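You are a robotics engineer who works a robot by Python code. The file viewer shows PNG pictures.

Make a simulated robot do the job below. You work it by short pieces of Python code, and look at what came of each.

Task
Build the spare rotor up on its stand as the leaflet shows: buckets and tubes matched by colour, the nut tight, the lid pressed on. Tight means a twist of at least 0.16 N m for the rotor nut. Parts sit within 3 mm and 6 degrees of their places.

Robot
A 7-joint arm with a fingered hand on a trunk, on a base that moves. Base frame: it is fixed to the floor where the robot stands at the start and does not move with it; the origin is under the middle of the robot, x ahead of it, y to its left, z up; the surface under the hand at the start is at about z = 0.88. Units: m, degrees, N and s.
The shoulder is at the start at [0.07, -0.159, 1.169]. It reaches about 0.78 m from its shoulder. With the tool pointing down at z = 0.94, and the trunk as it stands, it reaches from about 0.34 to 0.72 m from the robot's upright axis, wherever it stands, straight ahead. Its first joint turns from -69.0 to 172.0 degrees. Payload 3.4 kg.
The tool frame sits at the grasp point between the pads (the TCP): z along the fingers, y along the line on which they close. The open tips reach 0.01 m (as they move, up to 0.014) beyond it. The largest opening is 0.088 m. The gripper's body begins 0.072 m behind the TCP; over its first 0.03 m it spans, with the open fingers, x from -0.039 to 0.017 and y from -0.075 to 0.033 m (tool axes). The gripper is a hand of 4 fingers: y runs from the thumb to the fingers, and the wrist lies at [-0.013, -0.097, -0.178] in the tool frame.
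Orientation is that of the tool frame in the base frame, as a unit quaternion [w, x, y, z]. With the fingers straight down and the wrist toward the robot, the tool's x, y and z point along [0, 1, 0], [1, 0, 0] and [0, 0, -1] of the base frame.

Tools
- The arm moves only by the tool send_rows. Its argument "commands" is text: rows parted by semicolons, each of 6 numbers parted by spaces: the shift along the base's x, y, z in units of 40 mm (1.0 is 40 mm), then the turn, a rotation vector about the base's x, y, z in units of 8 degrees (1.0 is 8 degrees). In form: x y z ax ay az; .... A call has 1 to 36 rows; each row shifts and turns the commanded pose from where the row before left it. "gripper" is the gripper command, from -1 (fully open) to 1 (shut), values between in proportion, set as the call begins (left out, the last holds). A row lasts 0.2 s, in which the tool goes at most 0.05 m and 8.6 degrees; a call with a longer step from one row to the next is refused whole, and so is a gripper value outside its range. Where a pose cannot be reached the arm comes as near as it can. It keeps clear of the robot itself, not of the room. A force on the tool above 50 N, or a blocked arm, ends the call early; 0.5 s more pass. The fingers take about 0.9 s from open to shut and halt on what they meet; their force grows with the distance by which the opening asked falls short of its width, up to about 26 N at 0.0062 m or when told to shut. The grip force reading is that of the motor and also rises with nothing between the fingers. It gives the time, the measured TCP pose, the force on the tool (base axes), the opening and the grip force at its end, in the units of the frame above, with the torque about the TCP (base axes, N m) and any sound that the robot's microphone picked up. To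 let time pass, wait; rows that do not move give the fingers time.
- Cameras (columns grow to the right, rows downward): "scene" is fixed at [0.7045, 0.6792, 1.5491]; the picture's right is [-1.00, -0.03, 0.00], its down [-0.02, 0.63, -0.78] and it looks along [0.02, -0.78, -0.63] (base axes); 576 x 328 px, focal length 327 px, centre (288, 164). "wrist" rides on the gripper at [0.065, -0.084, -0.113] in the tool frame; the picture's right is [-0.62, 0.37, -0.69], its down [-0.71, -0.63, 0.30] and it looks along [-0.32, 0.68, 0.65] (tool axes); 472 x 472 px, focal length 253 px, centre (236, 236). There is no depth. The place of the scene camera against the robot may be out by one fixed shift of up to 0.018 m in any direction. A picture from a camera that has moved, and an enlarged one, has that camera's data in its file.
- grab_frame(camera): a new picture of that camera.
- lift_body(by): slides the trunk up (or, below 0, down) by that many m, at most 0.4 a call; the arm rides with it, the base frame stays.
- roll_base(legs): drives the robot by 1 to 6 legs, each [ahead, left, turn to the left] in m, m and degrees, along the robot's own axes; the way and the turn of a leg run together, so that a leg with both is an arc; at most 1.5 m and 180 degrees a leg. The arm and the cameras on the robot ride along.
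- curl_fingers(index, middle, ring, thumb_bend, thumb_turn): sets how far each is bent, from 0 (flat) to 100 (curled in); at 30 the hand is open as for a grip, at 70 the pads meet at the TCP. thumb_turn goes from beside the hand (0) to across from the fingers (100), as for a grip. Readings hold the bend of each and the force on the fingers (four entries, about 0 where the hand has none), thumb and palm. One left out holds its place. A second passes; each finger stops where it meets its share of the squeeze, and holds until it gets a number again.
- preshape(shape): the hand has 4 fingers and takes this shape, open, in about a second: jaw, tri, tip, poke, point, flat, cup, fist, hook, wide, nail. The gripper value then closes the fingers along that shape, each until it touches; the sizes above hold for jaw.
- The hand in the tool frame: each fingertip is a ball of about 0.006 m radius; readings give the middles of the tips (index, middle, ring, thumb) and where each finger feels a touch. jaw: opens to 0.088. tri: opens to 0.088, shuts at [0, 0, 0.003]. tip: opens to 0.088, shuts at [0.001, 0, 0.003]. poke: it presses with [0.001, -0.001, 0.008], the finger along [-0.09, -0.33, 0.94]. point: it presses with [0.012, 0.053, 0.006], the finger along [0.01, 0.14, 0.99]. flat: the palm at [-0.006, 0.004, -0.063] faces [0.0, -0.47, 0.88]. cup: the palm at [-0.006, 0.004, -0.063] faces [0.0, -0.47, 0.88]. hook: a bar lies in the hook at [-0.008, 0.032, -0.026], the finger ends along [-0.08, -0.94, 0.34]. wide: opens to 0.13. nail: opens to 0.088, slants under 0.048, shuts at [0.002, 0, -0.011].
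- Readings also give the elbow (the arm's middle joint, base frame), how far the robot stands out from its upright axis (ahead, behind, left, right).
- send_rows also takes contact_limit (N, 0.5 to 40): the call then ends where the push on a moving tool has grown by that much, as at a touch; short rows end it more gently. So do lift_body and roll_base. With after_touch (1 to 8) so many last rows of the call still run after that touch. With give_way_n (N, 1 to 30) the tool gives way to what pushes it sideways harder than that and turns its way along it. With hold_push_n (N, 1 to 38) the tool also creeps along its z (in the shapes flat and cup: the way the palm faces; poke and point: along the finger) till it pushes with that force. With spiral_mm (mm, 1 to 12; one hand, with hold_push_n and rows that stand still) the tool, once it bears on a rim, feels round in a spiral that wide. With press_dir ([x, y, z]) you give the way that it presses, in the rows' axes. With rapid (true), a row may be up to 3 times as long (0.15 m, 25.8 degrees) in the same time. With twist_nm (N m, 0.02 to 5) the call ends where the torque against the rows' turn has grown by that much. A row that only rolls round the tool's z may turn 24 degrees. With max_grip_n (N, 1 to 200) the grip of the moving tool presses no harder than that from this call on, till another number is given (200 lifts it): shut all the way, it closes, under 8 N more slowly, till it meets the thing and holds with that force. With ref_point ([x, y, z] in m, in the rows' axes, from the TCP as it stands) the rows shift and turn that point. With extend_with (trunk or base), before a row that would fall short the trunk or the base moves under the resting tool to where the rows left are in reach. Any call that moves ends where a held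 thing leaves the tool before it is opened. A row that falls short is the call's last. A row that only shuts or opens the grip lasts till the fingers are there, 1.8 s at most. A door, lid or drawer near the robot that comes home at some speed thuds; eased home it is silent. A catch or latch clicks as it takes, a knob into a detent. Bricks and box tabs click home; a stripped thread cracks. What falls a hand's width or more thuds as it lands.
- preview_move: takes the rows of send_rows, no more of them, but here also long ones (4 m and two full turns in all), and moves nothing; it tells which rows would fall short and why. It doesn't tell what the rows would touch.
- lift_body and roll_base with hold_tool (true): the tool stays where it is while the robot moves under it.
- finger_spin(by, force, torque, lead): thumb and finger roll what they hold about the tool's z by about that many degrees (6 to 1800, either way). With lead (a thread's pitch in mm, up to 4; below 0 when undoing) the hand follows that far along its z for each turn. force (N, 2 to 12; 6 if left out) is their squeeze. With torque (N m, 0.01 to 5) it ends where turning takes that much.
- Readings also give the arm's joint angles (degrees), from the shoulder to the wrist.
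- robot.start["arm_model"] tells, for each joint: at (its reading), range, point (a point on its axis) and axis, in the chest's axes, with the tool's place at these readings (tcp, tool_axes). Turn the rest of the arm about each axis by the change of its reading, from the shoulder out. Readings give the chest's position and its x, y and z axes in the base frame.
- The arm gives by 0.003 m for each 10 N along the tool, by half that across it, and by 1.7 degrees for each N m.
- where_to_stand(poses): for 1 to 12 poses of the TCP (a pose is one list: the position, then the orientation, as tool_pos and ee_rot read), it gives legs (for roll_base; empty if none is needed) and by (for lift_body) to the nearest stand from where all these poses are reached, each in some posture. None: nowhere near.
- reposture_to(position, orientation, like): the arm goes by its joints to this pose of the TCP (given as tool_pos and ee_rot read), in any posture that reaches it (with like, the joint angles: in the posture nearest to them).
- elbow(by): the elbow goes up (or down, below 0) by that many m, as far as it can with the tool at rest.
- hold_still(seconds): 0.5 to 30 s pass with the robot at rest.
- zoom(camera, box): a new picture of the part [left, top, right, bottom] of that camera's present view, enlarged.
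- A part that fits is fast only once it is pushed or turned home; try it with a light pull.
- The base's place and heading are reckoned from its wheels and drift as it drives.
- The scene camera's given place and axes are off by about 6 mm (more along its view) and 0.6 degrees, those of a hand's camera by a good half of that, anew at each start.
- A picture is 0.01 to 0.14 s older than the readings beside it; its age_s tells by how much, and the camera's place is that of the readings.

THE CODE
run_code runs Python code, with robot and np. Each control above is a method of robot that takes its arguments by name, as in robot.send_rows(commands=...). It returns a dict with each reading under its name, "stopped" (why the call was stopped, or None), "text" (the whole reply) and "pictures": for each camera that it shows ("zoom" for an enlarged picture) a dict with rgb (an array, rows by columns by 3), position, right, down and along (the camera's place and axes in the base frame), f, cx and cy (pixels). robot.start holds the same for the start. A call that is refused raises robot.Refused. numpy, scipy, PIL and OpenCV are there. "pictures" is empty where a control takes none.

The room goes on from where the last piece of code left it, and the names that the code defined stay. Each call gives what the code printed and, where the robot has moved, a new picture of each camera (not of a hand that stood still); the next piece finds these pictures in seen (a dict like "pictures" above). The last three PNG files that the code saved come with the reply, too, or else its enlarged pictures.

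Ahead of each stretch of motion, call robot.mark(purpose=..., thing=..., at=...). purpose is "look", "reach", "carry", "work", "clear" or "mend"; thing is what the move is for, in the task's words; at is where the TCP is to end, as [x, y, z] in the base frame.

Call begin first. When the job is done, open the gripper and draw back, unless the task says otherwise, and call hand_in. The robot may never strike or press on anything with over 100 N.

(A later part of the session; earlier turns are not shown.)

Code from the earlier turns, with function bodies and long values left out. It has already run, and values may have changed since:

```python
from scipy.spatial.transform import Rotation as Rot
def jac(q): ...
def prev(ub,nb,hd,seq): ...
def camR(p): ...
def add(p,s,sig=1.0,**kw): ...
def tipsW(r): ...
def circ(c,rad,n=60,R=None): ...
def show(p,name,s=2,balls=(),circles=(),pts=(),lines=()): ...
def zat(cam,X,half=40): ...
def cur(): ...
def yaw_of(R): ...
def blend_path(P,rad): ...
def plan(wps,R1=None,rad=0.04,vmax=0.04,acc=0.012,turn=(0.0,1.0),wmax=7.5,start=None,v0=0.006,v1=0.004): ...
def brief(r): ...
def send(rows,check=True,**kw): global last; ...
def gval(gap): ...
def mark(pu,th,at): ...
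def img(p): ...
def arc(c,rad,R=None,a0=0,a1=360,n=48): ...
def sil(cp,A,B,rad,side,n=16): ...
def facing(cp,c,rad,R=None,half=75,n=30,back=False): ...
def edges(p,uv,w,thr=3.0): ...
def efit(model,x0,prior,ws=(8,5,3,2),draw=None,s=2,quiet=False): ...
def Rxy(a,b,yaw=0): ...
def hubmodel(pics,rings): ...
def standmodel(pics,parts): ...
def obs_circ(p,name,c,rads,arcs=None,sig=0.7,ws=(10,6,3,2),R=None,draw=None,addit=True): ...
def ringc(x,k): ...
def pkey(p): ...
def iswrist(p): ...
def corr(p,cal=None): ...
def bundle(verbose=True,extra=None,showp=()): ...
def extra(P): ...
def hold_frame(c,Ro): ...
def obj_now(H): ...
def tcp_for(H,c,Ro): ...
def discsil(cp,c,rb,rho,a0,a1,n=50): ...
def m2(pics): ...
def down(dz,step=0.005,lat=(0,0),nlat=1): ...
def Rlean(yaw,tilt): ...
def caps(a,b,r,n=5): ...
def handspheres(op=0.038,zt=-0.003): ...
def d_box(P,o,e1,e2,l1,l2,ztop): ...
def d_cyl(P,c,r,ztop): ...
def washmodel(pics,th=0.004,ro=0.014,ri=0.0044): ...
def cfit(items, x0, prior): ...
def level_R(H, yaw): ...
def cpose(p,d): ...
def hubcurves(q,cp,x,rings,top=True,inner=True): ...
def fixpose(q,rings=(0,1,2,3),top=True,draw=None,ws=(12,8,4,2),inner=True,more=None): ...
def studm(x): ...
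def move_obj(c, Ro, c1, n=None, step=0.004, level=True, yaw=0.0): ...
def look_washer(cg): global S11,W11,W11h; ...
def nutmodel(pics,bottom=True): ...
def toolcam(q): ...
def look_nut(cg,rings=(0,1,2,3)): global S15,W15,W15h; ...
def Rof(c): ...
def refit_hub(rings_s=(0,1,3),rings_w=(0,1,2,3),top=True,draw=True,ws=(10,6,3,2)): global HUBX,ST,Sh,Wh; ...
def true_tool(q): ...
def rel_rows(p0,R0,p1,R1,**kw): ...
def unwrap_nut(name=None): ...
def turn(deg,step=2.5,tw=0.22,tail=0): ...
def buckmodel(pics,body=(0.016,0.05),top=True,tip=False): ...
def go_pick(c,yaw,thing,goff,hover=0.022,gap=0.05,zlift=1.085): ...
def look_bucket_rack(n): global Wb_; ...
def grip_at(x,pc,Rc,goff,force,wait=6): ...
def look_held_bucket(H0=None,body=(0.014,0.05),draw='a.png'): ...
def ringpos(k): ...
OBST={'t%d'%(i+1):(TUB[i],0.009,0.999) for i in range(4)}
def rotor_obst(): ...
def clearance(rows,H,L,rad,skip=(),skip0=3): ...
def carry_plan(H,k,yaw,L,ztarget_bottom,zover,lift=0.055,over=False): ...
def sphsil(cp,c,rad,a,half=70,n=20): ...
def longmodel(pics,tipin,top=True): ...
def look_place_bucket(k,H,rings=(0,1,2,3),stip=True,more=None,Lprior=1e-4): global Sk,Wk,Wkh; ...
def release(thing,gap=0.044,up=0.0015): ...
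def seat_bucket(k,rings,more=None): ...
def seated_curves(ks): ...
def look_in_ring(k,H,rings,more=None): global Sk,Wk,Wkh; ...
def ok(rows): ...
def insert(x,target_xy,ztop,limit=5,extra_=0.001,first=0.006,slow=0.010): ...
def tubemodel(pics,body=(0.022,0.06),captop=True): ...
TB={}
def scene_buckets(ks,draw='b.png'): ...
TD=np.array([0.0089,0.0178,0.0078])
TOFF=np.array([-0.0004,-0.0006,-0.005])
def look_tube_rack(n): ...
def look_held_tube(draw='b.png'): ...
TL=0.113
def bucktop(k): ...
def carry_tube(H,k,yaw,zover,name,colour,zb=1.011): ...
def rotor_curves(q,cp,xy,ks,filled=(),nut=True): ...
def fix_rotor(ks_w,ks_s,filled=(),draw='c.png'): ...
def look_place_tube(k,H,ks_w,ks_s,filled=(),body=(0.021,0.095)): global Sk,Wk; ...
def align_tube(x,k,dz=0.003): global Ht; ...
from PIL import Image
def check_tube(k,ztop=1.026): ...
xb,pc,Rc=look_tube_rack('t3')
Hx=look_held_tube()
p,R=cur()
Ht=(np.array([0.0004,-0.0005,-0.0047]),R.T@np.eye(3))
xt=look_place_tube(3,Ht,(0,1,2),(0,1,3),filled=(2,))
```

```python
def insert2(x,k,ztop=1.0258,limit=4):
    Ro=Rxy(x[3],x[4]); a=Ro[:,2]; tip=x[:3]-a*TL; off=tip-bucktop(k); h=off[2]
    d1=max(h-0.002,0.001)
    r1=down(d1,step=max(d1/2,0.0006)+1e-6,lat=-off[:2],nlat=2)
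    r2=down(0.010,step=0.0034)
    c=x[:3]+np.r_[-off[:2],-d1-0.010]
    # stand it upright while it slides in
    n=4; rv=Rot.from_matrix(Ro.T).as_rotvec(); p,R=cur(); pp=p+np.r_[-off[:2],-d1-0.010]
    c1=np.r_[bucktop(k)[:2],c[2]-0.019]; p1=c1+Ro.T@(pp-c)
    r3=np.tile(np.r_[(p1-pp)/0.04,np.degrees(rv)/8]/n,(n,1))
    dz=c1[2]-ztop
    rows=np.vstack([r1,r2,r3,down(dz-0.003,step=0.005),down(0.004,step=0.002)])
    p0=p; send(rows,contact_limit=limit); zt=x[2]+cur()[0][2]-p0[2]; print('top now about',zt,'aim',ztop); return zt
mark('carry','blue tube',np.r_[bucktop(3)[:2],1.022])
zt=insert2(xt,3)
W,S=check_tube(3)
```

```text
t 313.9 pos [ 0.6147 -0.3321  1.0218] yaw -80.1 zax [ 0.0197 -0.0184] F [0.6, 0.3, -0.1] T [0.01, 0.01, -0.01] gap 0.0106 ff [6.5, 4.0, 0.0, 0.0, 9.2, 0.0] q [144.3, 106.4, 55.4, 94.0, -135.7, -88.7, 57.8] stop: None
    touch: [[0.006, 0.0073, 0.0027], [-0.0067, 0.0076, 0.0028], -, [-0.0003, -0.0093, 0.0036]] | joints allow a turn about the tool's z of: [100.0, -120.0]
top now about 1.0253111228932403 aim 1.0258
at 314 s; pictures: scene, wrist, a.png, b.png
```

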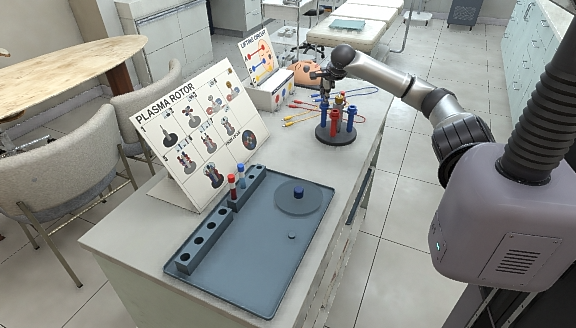

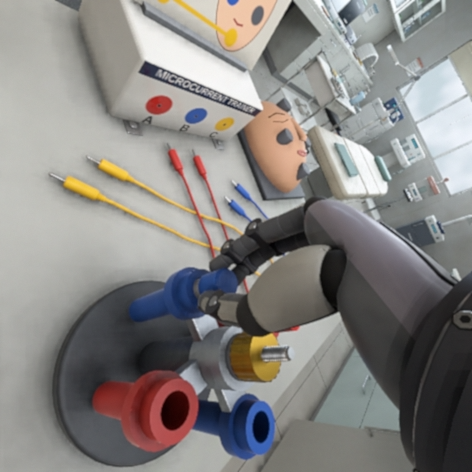

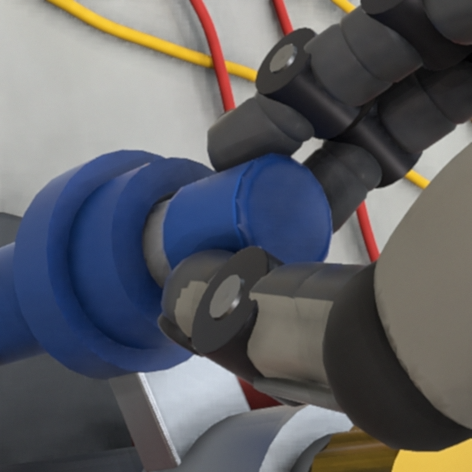

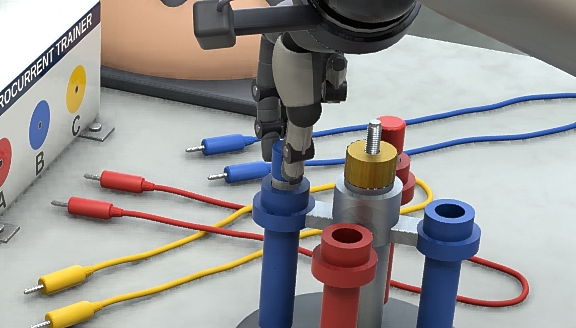

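```python
release('blue tube',gap=0.036,up=0.0)
W,S=check_tube(3)
def fit_seated(k,W,S):
    x=efit(tubemodel([W],body=(0.019,0.022))if False else (lambda x:[c for c in tubemodel([W,S])(x)[0:4]+tubemodel([W,S])(x)[6:10]]),np.r_[bucktop(k)[:2],1.0255,0,0,TD],[.002]*3+[.003,.003,1e-5,1e-5,1e-5],ws=(12,8,4,2),draw=[(W,'a.png'),(S,'b.png')]); return x
x=fit_seated(3,W,S)
```

```text
t 315.6 pos [ 0.6147 -0.3322  1.0218] yaw -80.0 zax [ 0.0197 -0.0184] F [0.4, -0.5, -0.1] T [-0.03, 0.0, -0.03] gap 0.0358 ff [0.1, 0.1, 0.0, 0.0, 0.1, 0.0] q [144.3, 106.4, 55.4, 94.0, -135.7, -88.6, 57.8] stop: None
    mean force: [0.18, -0.01, 0.12] | joints allow a turn about the tool's z of: [100.0, -120.0]
efit n 114 inl 82 med 0.42 x [ 0.6151 -0.3366  1.0245 -0.0341  0.0001  0.0091  0.0178  0.0078] sd [0.0001 0.0002 0.0002 0.0083 0.0028 0.     0.     0.    ]
at 316 s; pictures: scene, wrist, a.png, b.png
```

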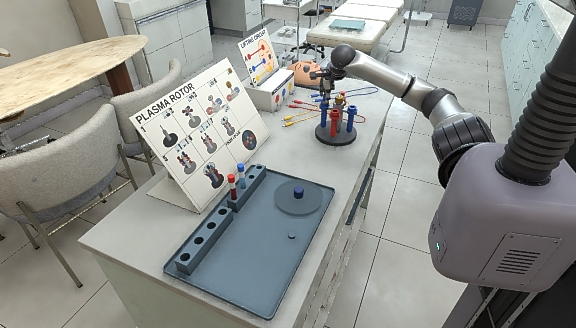

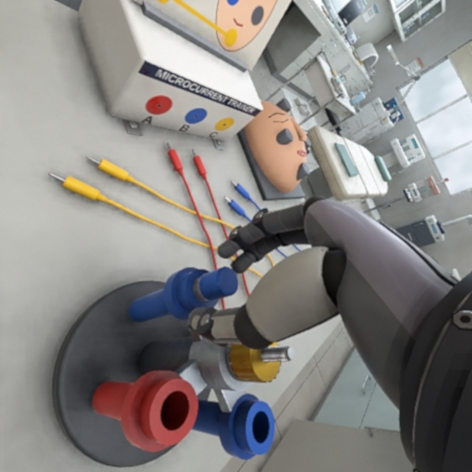

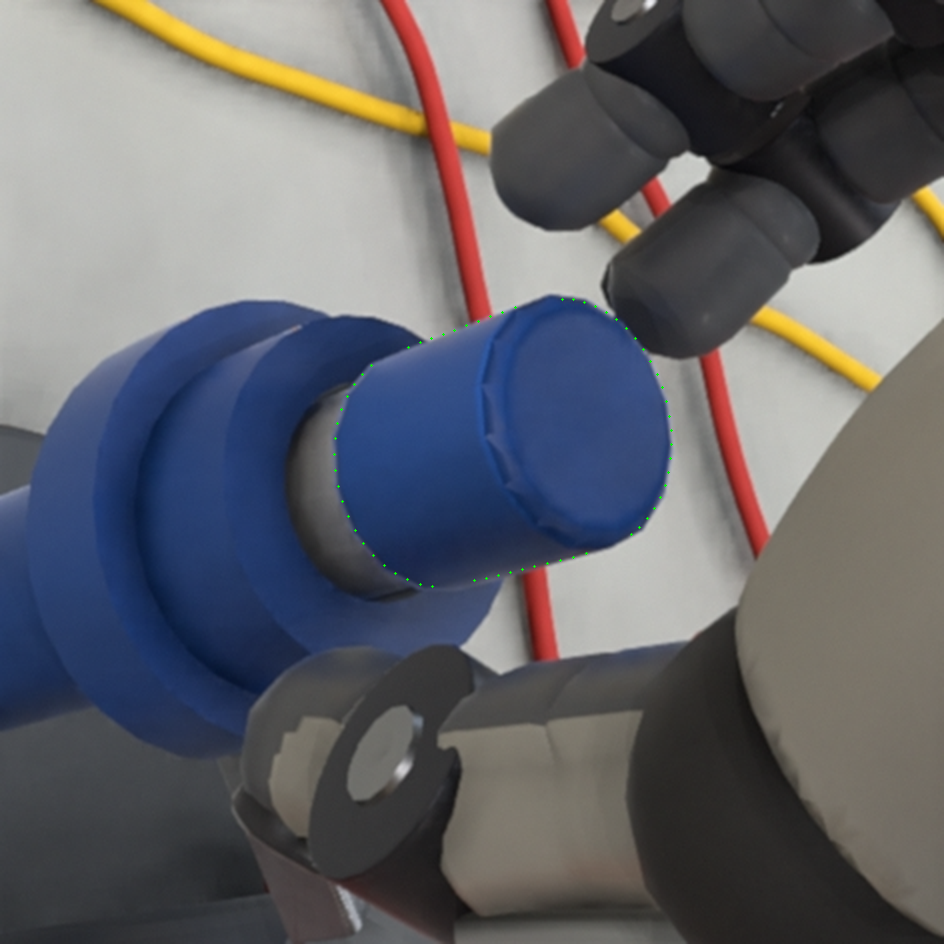

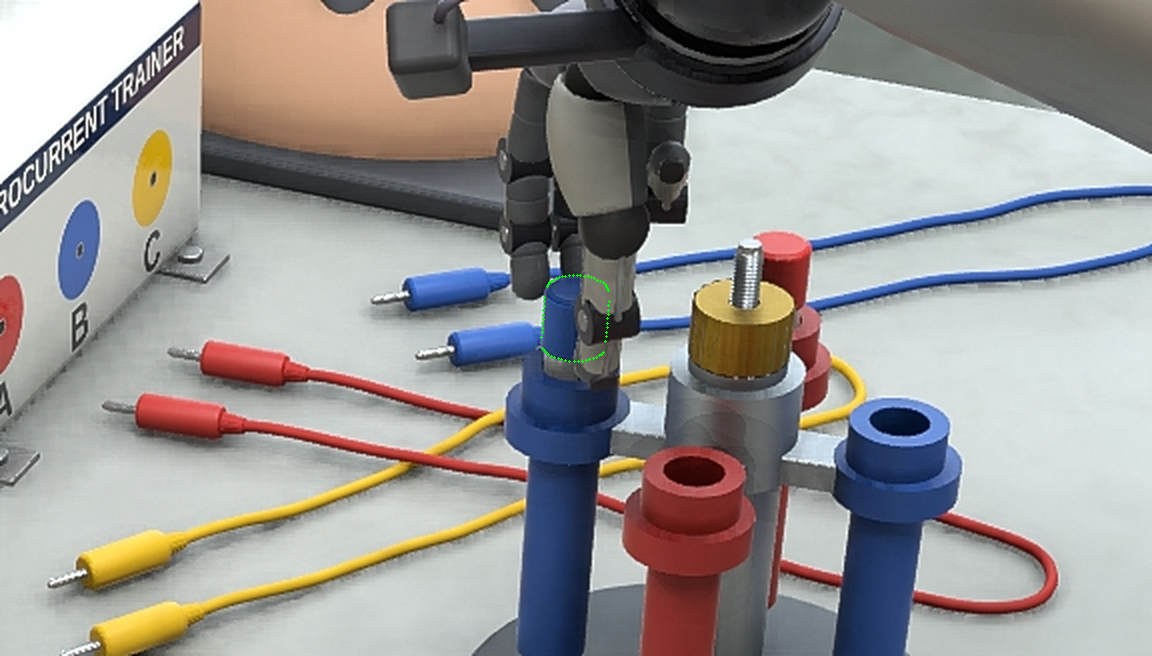

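```python
OBST['T3']=(np.r_[bucktop(3)[:2],1.026],0.009,1.027)
t=go_pick(TB['t2'][:3],-25,'blue tube',TOFF,gap=0.036,hover=0.024)
xb,pc,Rc=look_tube_rack('t2')
```

```text
t 319.2 pos [0.8566 0.0155 1.0191] yaw -25.0 zax [ 0.0022 -0.0034] F [0.2, 0.0, 0.0] T [-0.01, -0.04, -0.05] gap 0.0358 ff [0.0, 0.0, 0.1, 0.0, 0.0, 0.1] q [124.2, 55.2, 52.7, 103.9, -109.4, -61.7, 71.3] stop: None
    joints allow a turn about the tool's z of: [130.0, -140.0]
efit n 112 inl 97 med 0.09 x [ 0.854   0.0156  0.9989 -0.0048  0.003   0.0089  0.0178  0.008 ] sd [0.0001 0.0002 0.0003 0.0029 0.0017 0.     0.     0.    ]
vs earlier [-0.0011  0.0009 -0.0006] in tool [-0.001  -0.0032  0.0176]
at 319 s; pictures: scene, wrist, a.png
```

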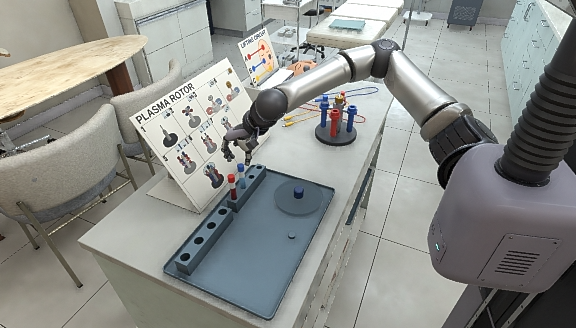

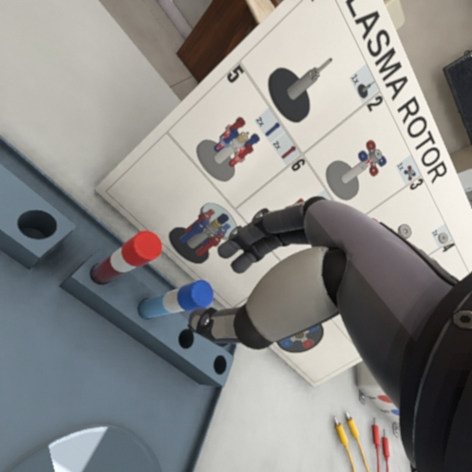

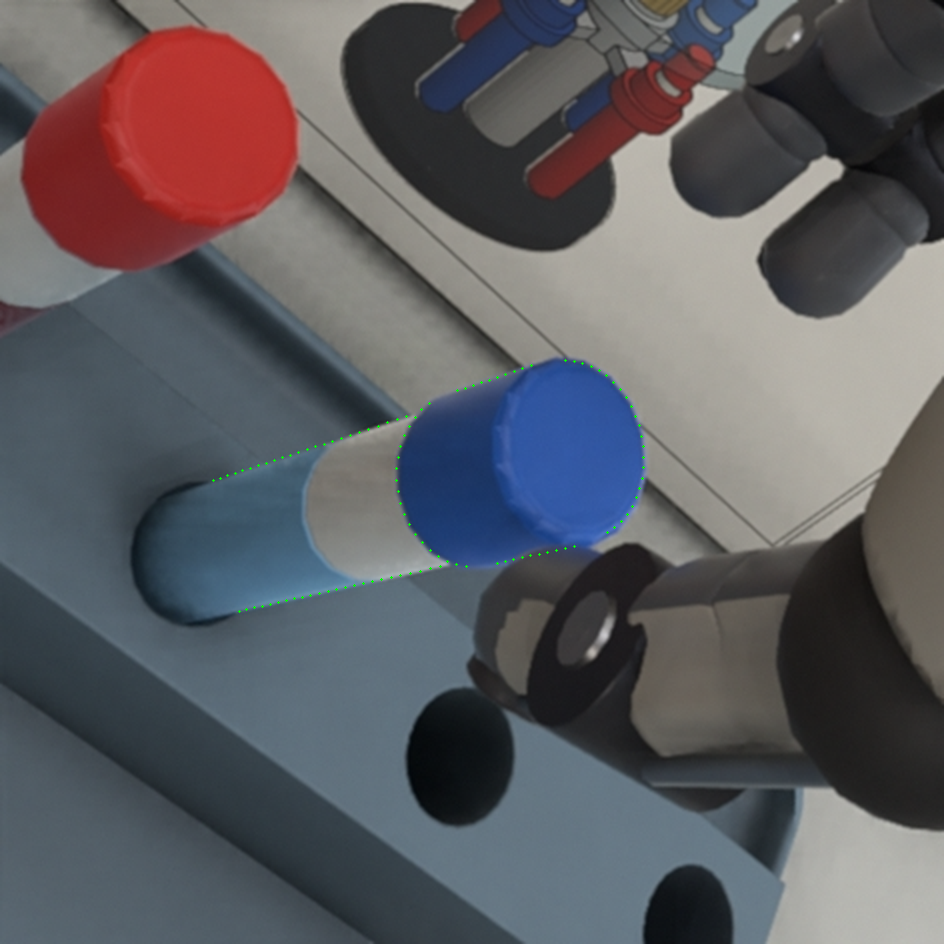

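```python
grip_at(xb,pc,Rc,TOFF,9,wait=5)
p,R=cur(); Ht=(np.array([0.0004,0.0005,-0.0045]),R.T@np.eye(3))
for yaw in (-75,-70,-60):
  for zo in (1.145,1.135):
    rows,pt=carry_plan(Ht,1,yaw,TL,1.010,zo); print(yaw,zo,len(rows),ok(rows),clearance(rows,Ht,TL,0.0078,skip=('t2',)))
```

```text
t 320.3 pos [0.8538 0.0156 0.9971] yaw -25.1 zax [ 0.0021 -0.0034] F [-0.6, -0.2, -0.7] T [-0.01, 0.02, 0.0] gap 0.0358 ff [0.0, 0.0, 0.1, 0.0, 0.0, 0.1] q [122.4, 55.4, 51.0, 105.1, -112.5, -59.7, 74.3] stop: None
    joints allow a turn about the tool's z of: [130.0, -140.0]
t 322.6 pos [0.854  0.0157 0.9971] yaw -24.9 zax [ 0.0011 -0.0017] F [-0.6, 0.3, 0.4] T [0.0, -0.01, 0.01] gap 0.0093 ff [5.1, 3.8, 0.0, 0.0, 8.8, 0.1] q [122.4, 55.4, 51.0, 105.1, -112.5, -59.7, 74.3] stop: None
    mean force: [-0.01, 0.08, 0.15] | touch: [[0.0069, 0.0089, 0.0037], [-0.0043, 0.0088, 0.0039], -, [-0.0001, -0.0078, 0.0025]] | joints allow a turn about the tool's z of: [130.0, -140.0]
[[0.0082, 0.0109, 0.0045], [-0.0082, 0.0113, 0.0035], [-0.0215, -0.0048, -0.0542], [-0.0009, -0.0113, 0.004]] 9.2
-75 1.145 17 ok {'t1': 30, 'B1': 7, 'boss': 22, 'nut': 24}
-75 1.135 17 ok {'t1': 30, 'B1': 7, 'B0': 24, 'boss': 22, 'nut': 23}
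-70 1.145 17 ok {'t1': 30, 'B1': 7, 'boss': 22, 'nut': 24}
-70 1.135 17 ok {'t1': 30, 'B1': 7, 'B0': 24, 'boss': 22, 'nut': 23}
-60 1.145 17 ok {'t1': 30, 'B1': 7, 'boss': 22, 'nut': 24}
-60 1.135 17 ok {'t1': 30, 'B1': 7, 'B0': 24, 'boss': 22, 'nut': 23}
at 323 s; pictures: scene, wrist
```

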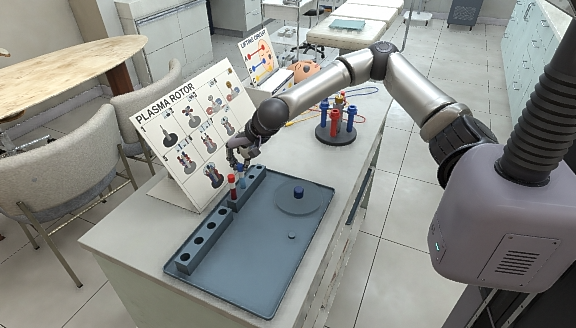

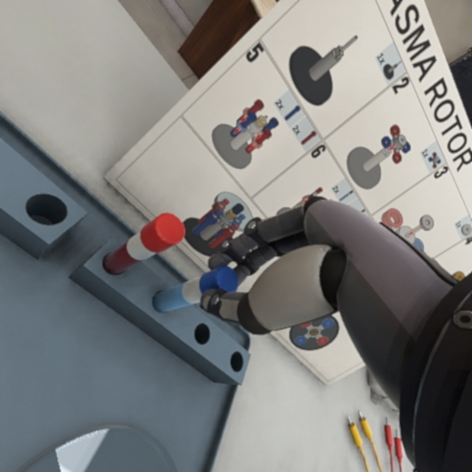

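```python
carry_tube(Ht,1,-75,1.14,'t2','blue',zb=1.010)
xt=look_place_tube(1,Ht,(0,2,3),(0,1,3),filled=(2,3))
```

```text
17 {'t1': 30, 'B1': 7, 'B0': 27, 'boss': 22, 'nut': 24}
t 327.2 pos [ 0.5264 -0.3029  1.1175] yaw -74.9 zax [ 0.0003 -0.002 ] F [0.5, -0.5, 0.7] T [0.02, 0.0, 0.01] gap 0.0085 ff [5.9, 5.8, 0.0, 0.0, 7.1, 0.1] q [139.3, 113.4, 84.2, 104.8, -132.1, -107.4, 39.4] stop: None
    touch: [[0.0044, 0.0084, 0.0032], [-0.0048, 0.0088, 0.0036], -, [-0.0012, -0.0077, 0.0034]] | joints allow a turn about the tool's z of: [20.0, -110.0]
pose fix [ 0.0004  0.001  -0.     -0.0043 -0.0007 -0.007 ]
buckets off rings [array([-0.7, -0.5]), array([ 0.6, -0.3]), array([ 0.5, -0.1]), array([-0.1,  1.1])]
efit n 208 inl 163 med 0.25 x [ 0.5273 -0.3036  1.1209 -0.0132  0.0027  0.009   0.0178  0.0078] sd [0.0001 0.0001 0.0001 0.0039 0.0016 0.     0.     0.    ]
tip off [ 0.0014 -0.0013  0.0058] top off [0.0017 0.0001] tilt [-0.7539  0.1572]
at 327 s; pictures: scene, wrist, c.png, a.png, b.png
```

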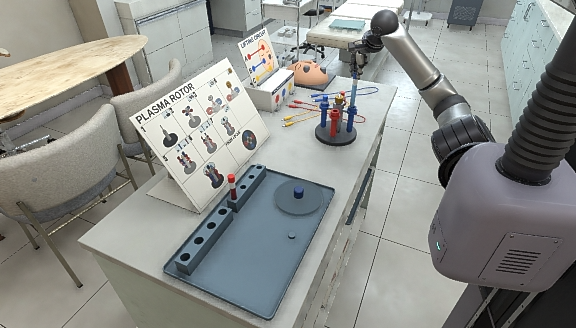

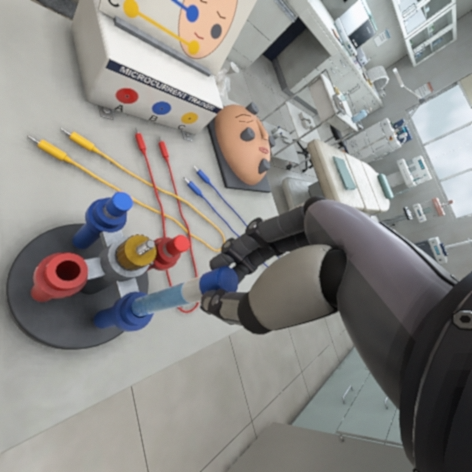

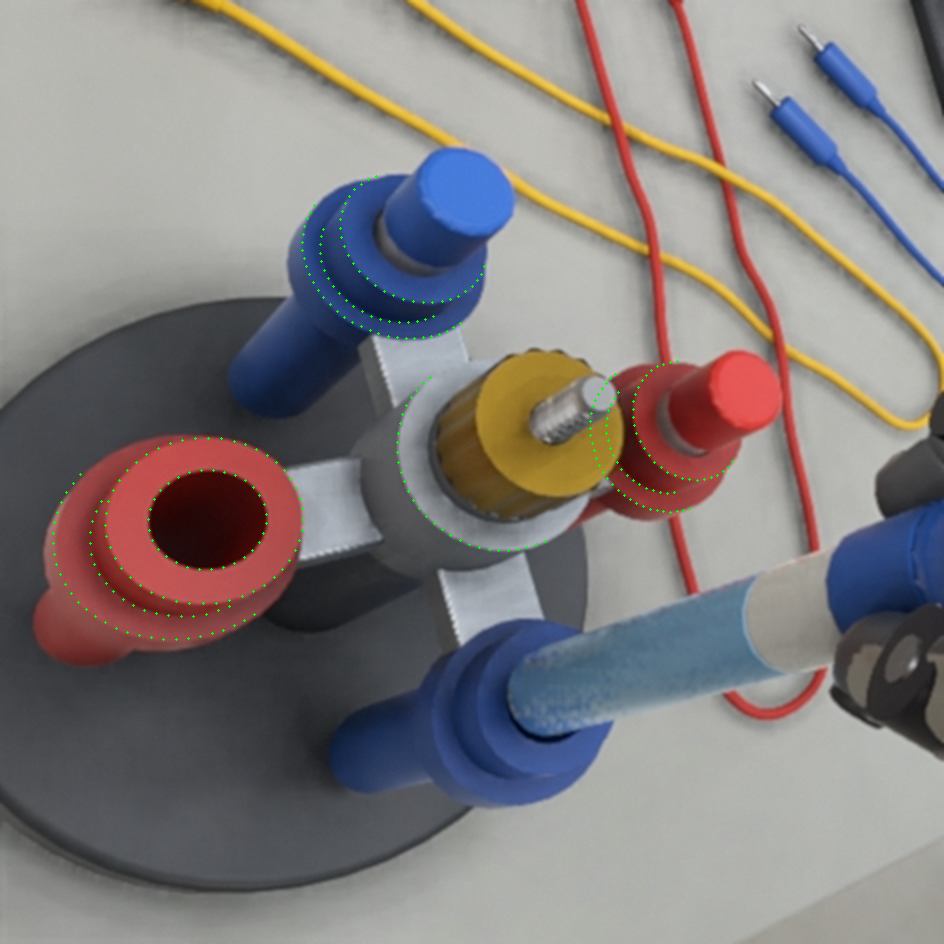

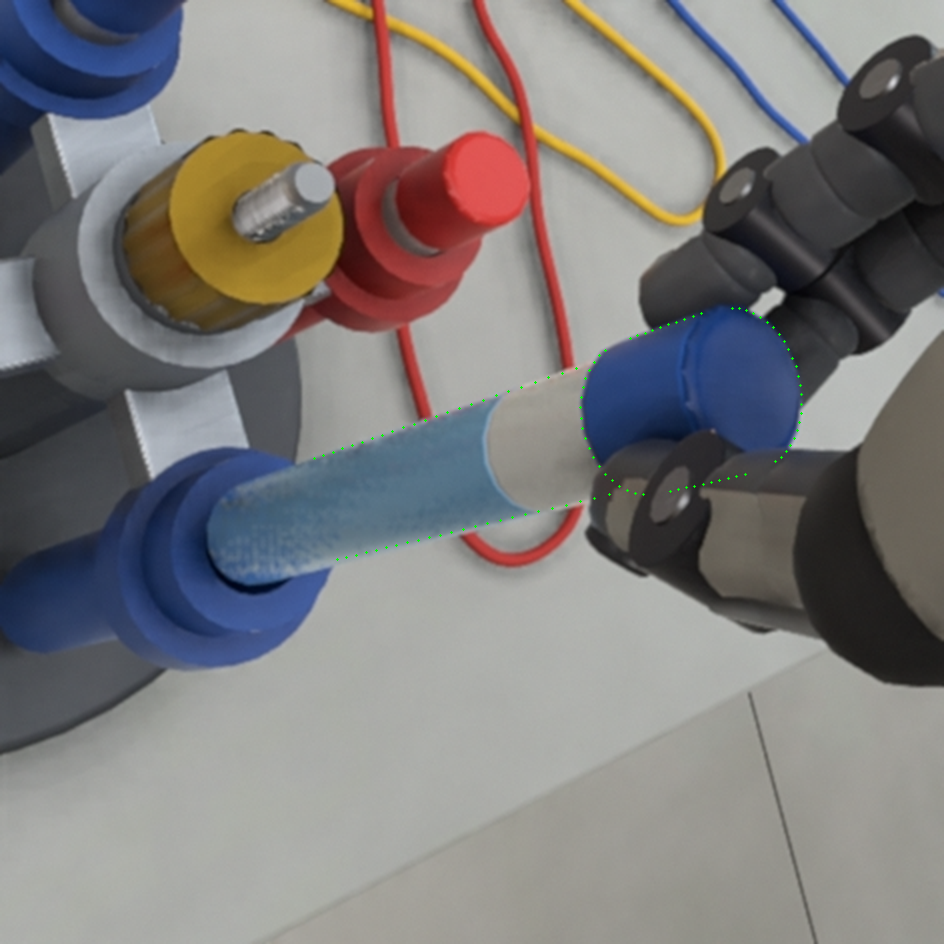

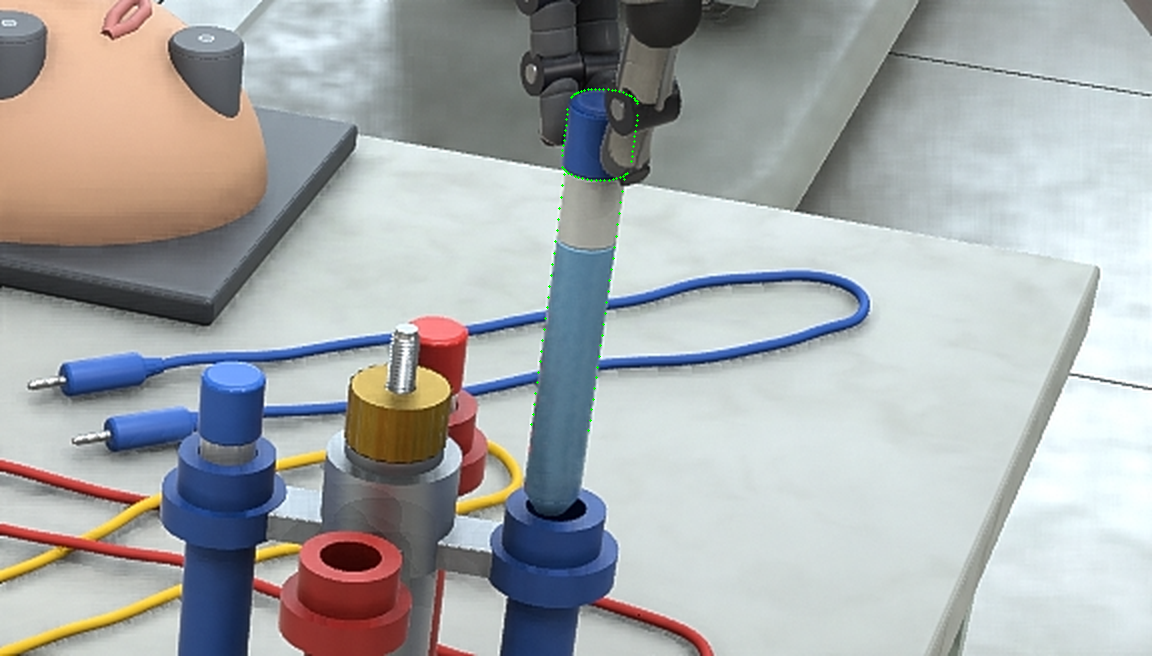

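```python
mark('carry','blue tube',np.r_[bucktop(1)[:2],1.022])
zt=insert2(xt,1)
W,S=check_tube(1)
```

```text
t 332.2 pos [ 0.5245 -0.3034  1.022 ] yaw -74.9 zax [-0.003   0.0077] F [0.2, 0.8, -0.3] T [-0.06, 0.0, 0.01] gap 0.0094 ff [4.9, 5.2, 0.0, 0.0, 6.9, 0.0] q [135.5, 124.3, 74.6, 109.9, -135.0, -94.6, 43.6] stop: None
    touch: [[0.0062, 0.0085, 0.003], [-0.0037, 0.0077, 0.0044], -, [-0.0002, -0.008, 0.0033]] | joints allow a turn about the tool's z of: [60.0, -130.0]
top now about 1.0254016875604923 aim 1.0258
at 332 s; pictures: scene, wrist, a.png, b.png
```

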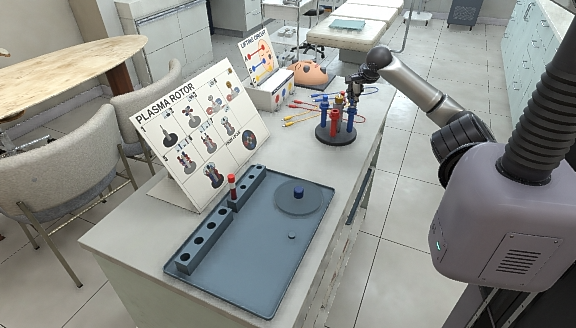

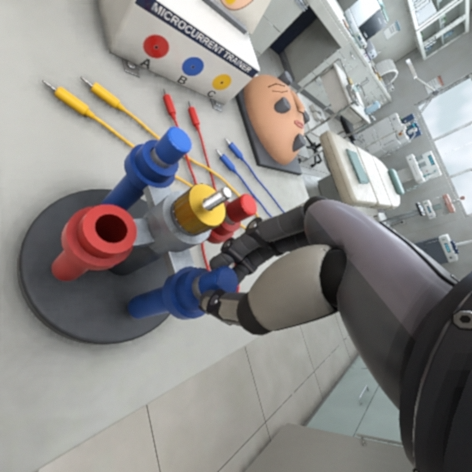

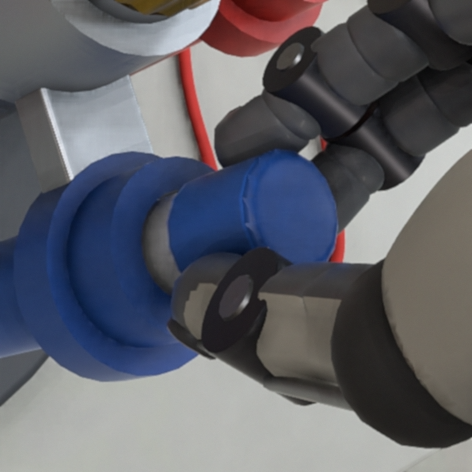

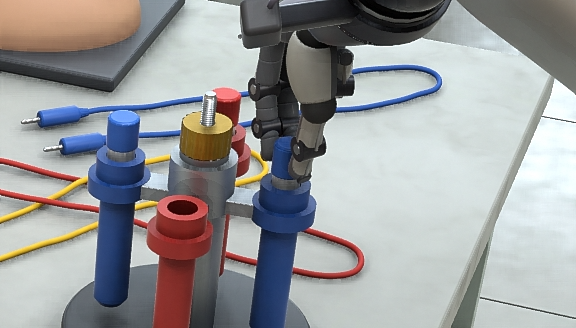

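```python
release('blue tube',gap=0.034,up=0.0)
W,S=check_tube(1)
Image.fromarray(W['rgb']).save('c.png')
OBST['T1']=(np.r_[bucktop(1)[:2],1.026],0.009,1.027)
t=go_pick(TB['t1'][:3],-25,'red tube',TOFF,gap=0.036,hover=0.024)
xb,pc,Rc=look_tube_rack('t1')
```

```text
t 334.1 pos [ 0.5245 -0.3033  1.0222] yaw -74.9 zax [-0.003   0.0077] F [0.2, 0.0, 0.8] T [-0.01, 0.0, 0.0] gap 0.0309 ff [0.1, 0.0, 0.0, 0.0, 0.0, 0.1] q [135.5, 124.3, 74.6, 109.9, -134.9, -94.6, 43.6] stop: None
    mean force: [-0.14, -0.02, -0.17] | joints allow a turn about the tool's z of: [60.0, -130.0]
t 338.4 pos [0.8738 0.0593 1.0201] yaw -25.0 zax [0.0023 0.0038] F [0.5, -0.2, -0.4] T [-0.02, -0.02, -0.03] gap 0.0324 ff [0.0, 0.0, 0.1, 0.0, 0.1, 0.0] q [118.4, 49.0, 59.4, 101.8, -110.1, -65.1, 76.0] stop: None
    joints allow a turn about the tool's z of: [120.0, -140.0]
efit n 112 inl 85 med 0.30 x [ 0.8716  0.0609  1.002  -0.0697 -0.0336  0.0089  0.0178  0.0078] sd [0.0002 0.0005 0.0005 0.0111 0.0057 0.     0.     0.    ]
vs earlier [-0.0011  0.002   0.0017] in tool [ 0.0006 -0.0033  0.017 ]
at 338 s; pictures: scene, wrist, b.png, c.png, a.png
```

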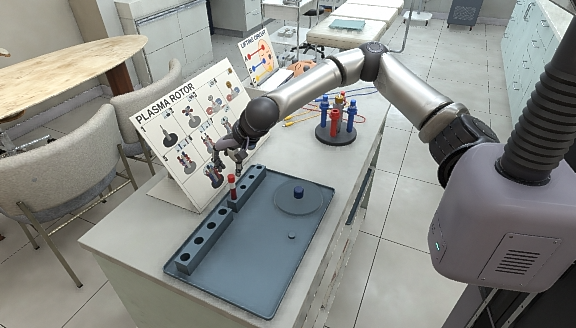

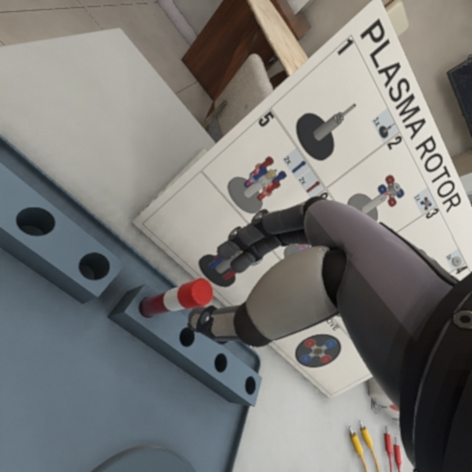

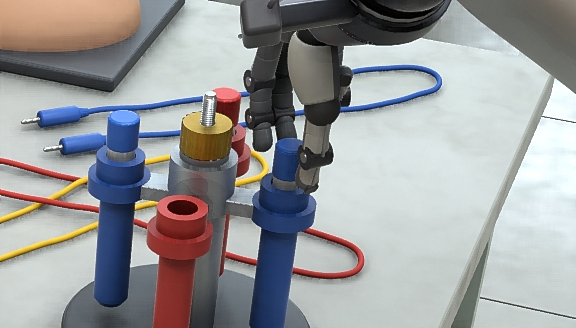

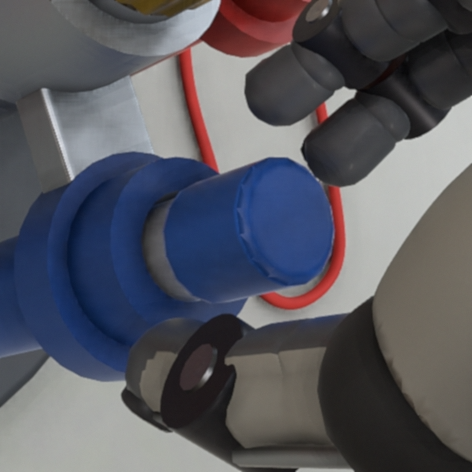

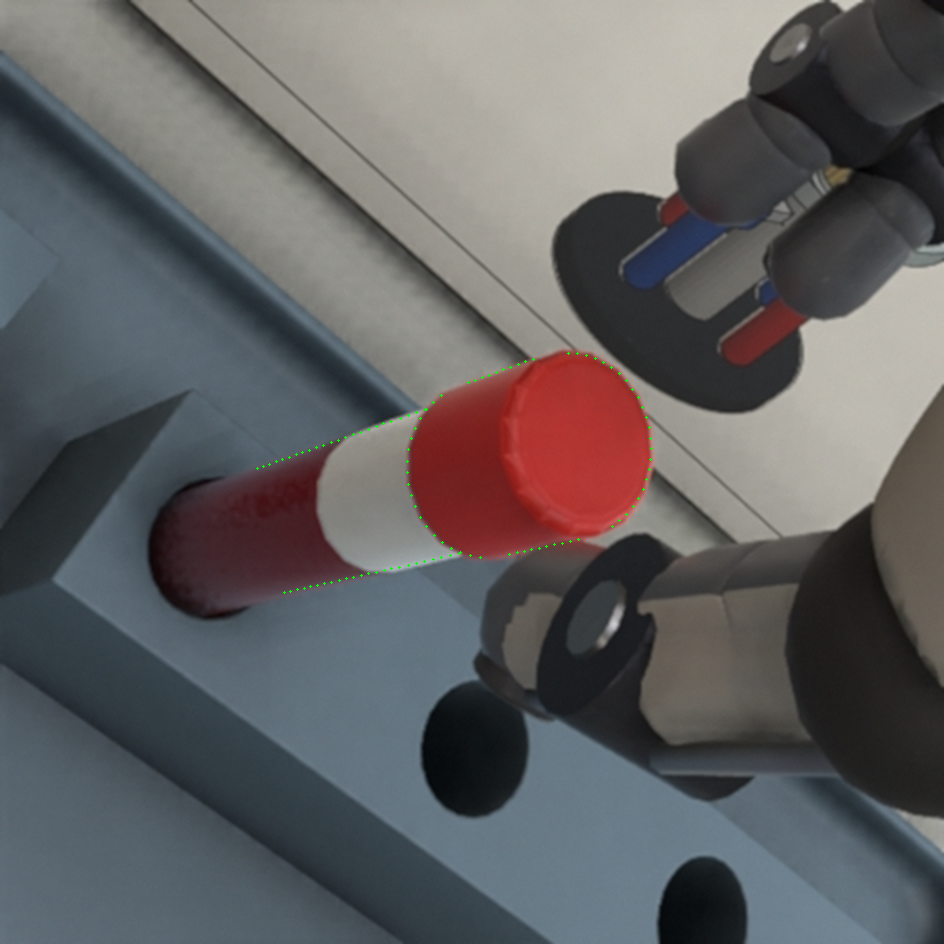

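```python
q=zat('wrist',TB['t1'][:3]-[0,0,0.02],70)
xb=efit(tubemodel([q],body=(0.02,0.07)),np.r_[TB['t1'][:3],0,0,TD],[.002]*3+[.0003,.0003,1e-5,1e-5,1e-5],ws=(12,8,4,2),draw=[(q,'a.png')])
pc,Rc=toolcam(q); v=Rc.T@(xb[:3]-pc); print(v)
if abs(v[0])<0.002 and -0.004<v[1]<0 and 0.015<v[2]<0.020:
    grip_at(xb,pc,Rc,TOFF,9,wait=5)
    p,R=cur(); Ht=(np.array([0.0004,0.0005,-0.0045]),R.T@np.eye(3))
    for yaw in (-10,-2):
        rows,pt=carry_plan(Ht,0,yaw,TL,1.010,1.14); print(yaw,len(rows),ok(rows),clearance(rows,Ht,TL,0.0078,skip=('t1',)))
```

```text
efit n 112 inl 85 med 0.24 x [ 0.8725  0.0589  1.0001 -0.      0.0001  0.0089  0.0178  0.0076] sd [0.0001 0.0002 0.0003 0.0003 0.0003 0.     0.     0.    ]
[-0.0008 -0.0015  0.0188]
t 339.5 pos [0.872  0.0594 0.9963] yaw -25.0 zax [0.0023 0.0038] F [-0.4, -0.7, 0.8] T [0.0, -0.02, -0.02] gap 0.0324 ff [0.0, 0.0, 0.0, 0.0, 0.0, 0.0] q [116.1, 49.2, 58.5, 102.6, -113.1, -63.5, 78.3] stop: None
    joints allow a turn about the tool's z of: [120.0, -140.0]
t 341.6 pos [0.8721 0.0595 0.9961] yaw -25.0 zax [0.0023 0.0038] F [0.7, -0.3, 0.2] T [-0.01, -0.03, -0.01] gap 0.0092 ff [6.1, 2.8, 0.1, 0.0, 9.0, 0.0] q [116.1, 49.2, 58.5, 102.6, -113.1, -63.5, 78.4] stop: None
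    mean force: [0.1, -0.1, 0.06] | touch: [[0.0061, 0.009, 0.0039], [-0.0048, 0.0098, 0.0033], -, [-0.0002, -0.0064, 0.0028]] | joints allow a turn about the tool's z of: [120.0, -140.0]
[[0.0079, 0.0122, 0.004], [-0.0078, 0.0129, 0.0032], [-0.0212, -0.0058, -0.0532], [-0.0002, -0.0107, 0.003]] 8.9
-10 17 ok {'B0': 7, 'boss': 22, 'nut': 26}
-2 17 ok {'B0': 7, 'boss': 22, 'nut': 26}
at 342 s; pictures: scene, wrist, a.png
```

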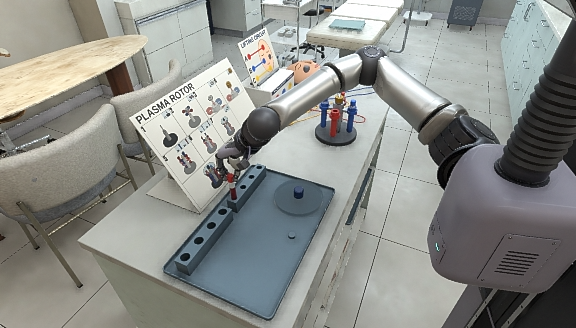

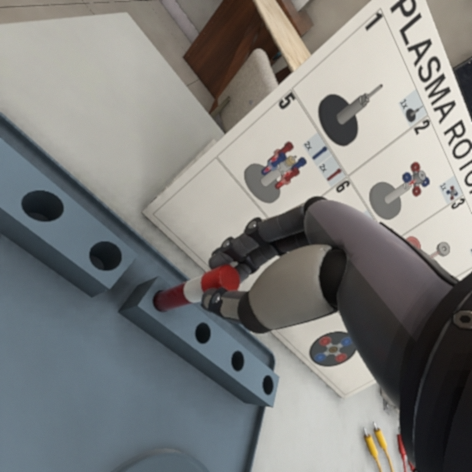

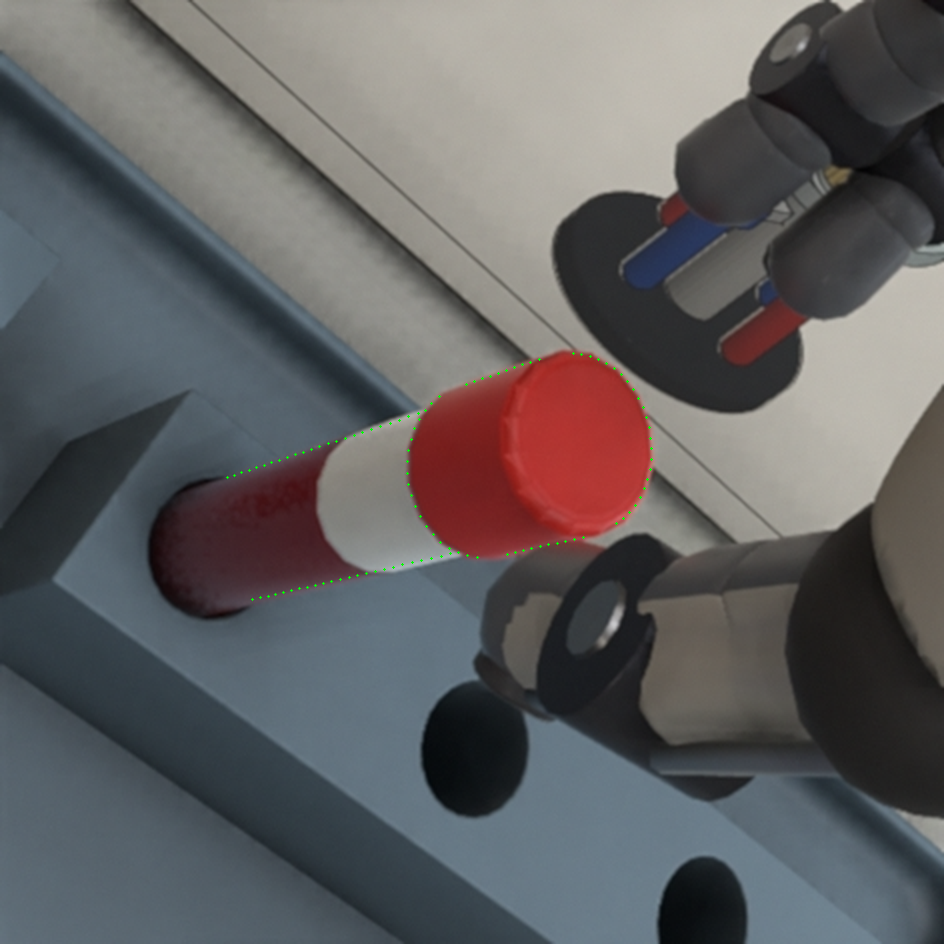

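```python
Ht=(np.array([0.0004,0.001,-0.0045]),Ht[1])
carry_tube(Ht,0,-5,1.14,'t1','red',zb=1.010)
xt=look_place_tube(0,Ht,(1,2,3),(0,1,3),filled=(1,2,3))
```

```text
17 {'B0': 7, 'boss': 22, 'nut': 26}
t 346.2 pos [ 0.5835 -0.2729  1.1177] yaw -5.3 zax [-0.0011  0.0071] F [0.4, -1.3, -1.4] T [-0.01, 0.01, 0.03] gap 0.0084 ff [6.4, 3.2, 0.0, 0.0, 8.9, 0.0] q [147.9, 108.1, 78.0, 86.9, -95.6, -98.1, -22.3] stop: None
    touch: [[0.006, 0.0091, 0.0035], [-0.0049, 0.0089, 0.0036], -, [-0.0002, -0.0067, 0.0033]] | joints allow a turn about the tool's z of: [90.0, -60.0]
pose fix [ 0.0014  0.0002 -0.0002  0.0012 -0.0001 -0.0052]
buckets off rings [array([-1. , -0.4]), array([0.4, 0.2]), array([ 0.5, -0.1]), array([-0.1,  1.2])]
efit n 212 inl 173 med 0.27 x [ 0.5878 -0.2742  1.1225 -0.0343  0.0504  0.0089  0.0178  0.0078] sd [0.0001 0.0001 0.0001 0.0014 0.0013 0.     0.     0.    ]
tip off [-0.0031 -0.0039  0.0077] top off [ 0.0026 -0.    ] tilt [-1.9681  2.8897]
at 346 s; pictures: scene, wrist, c.png, a.png, b.png
```

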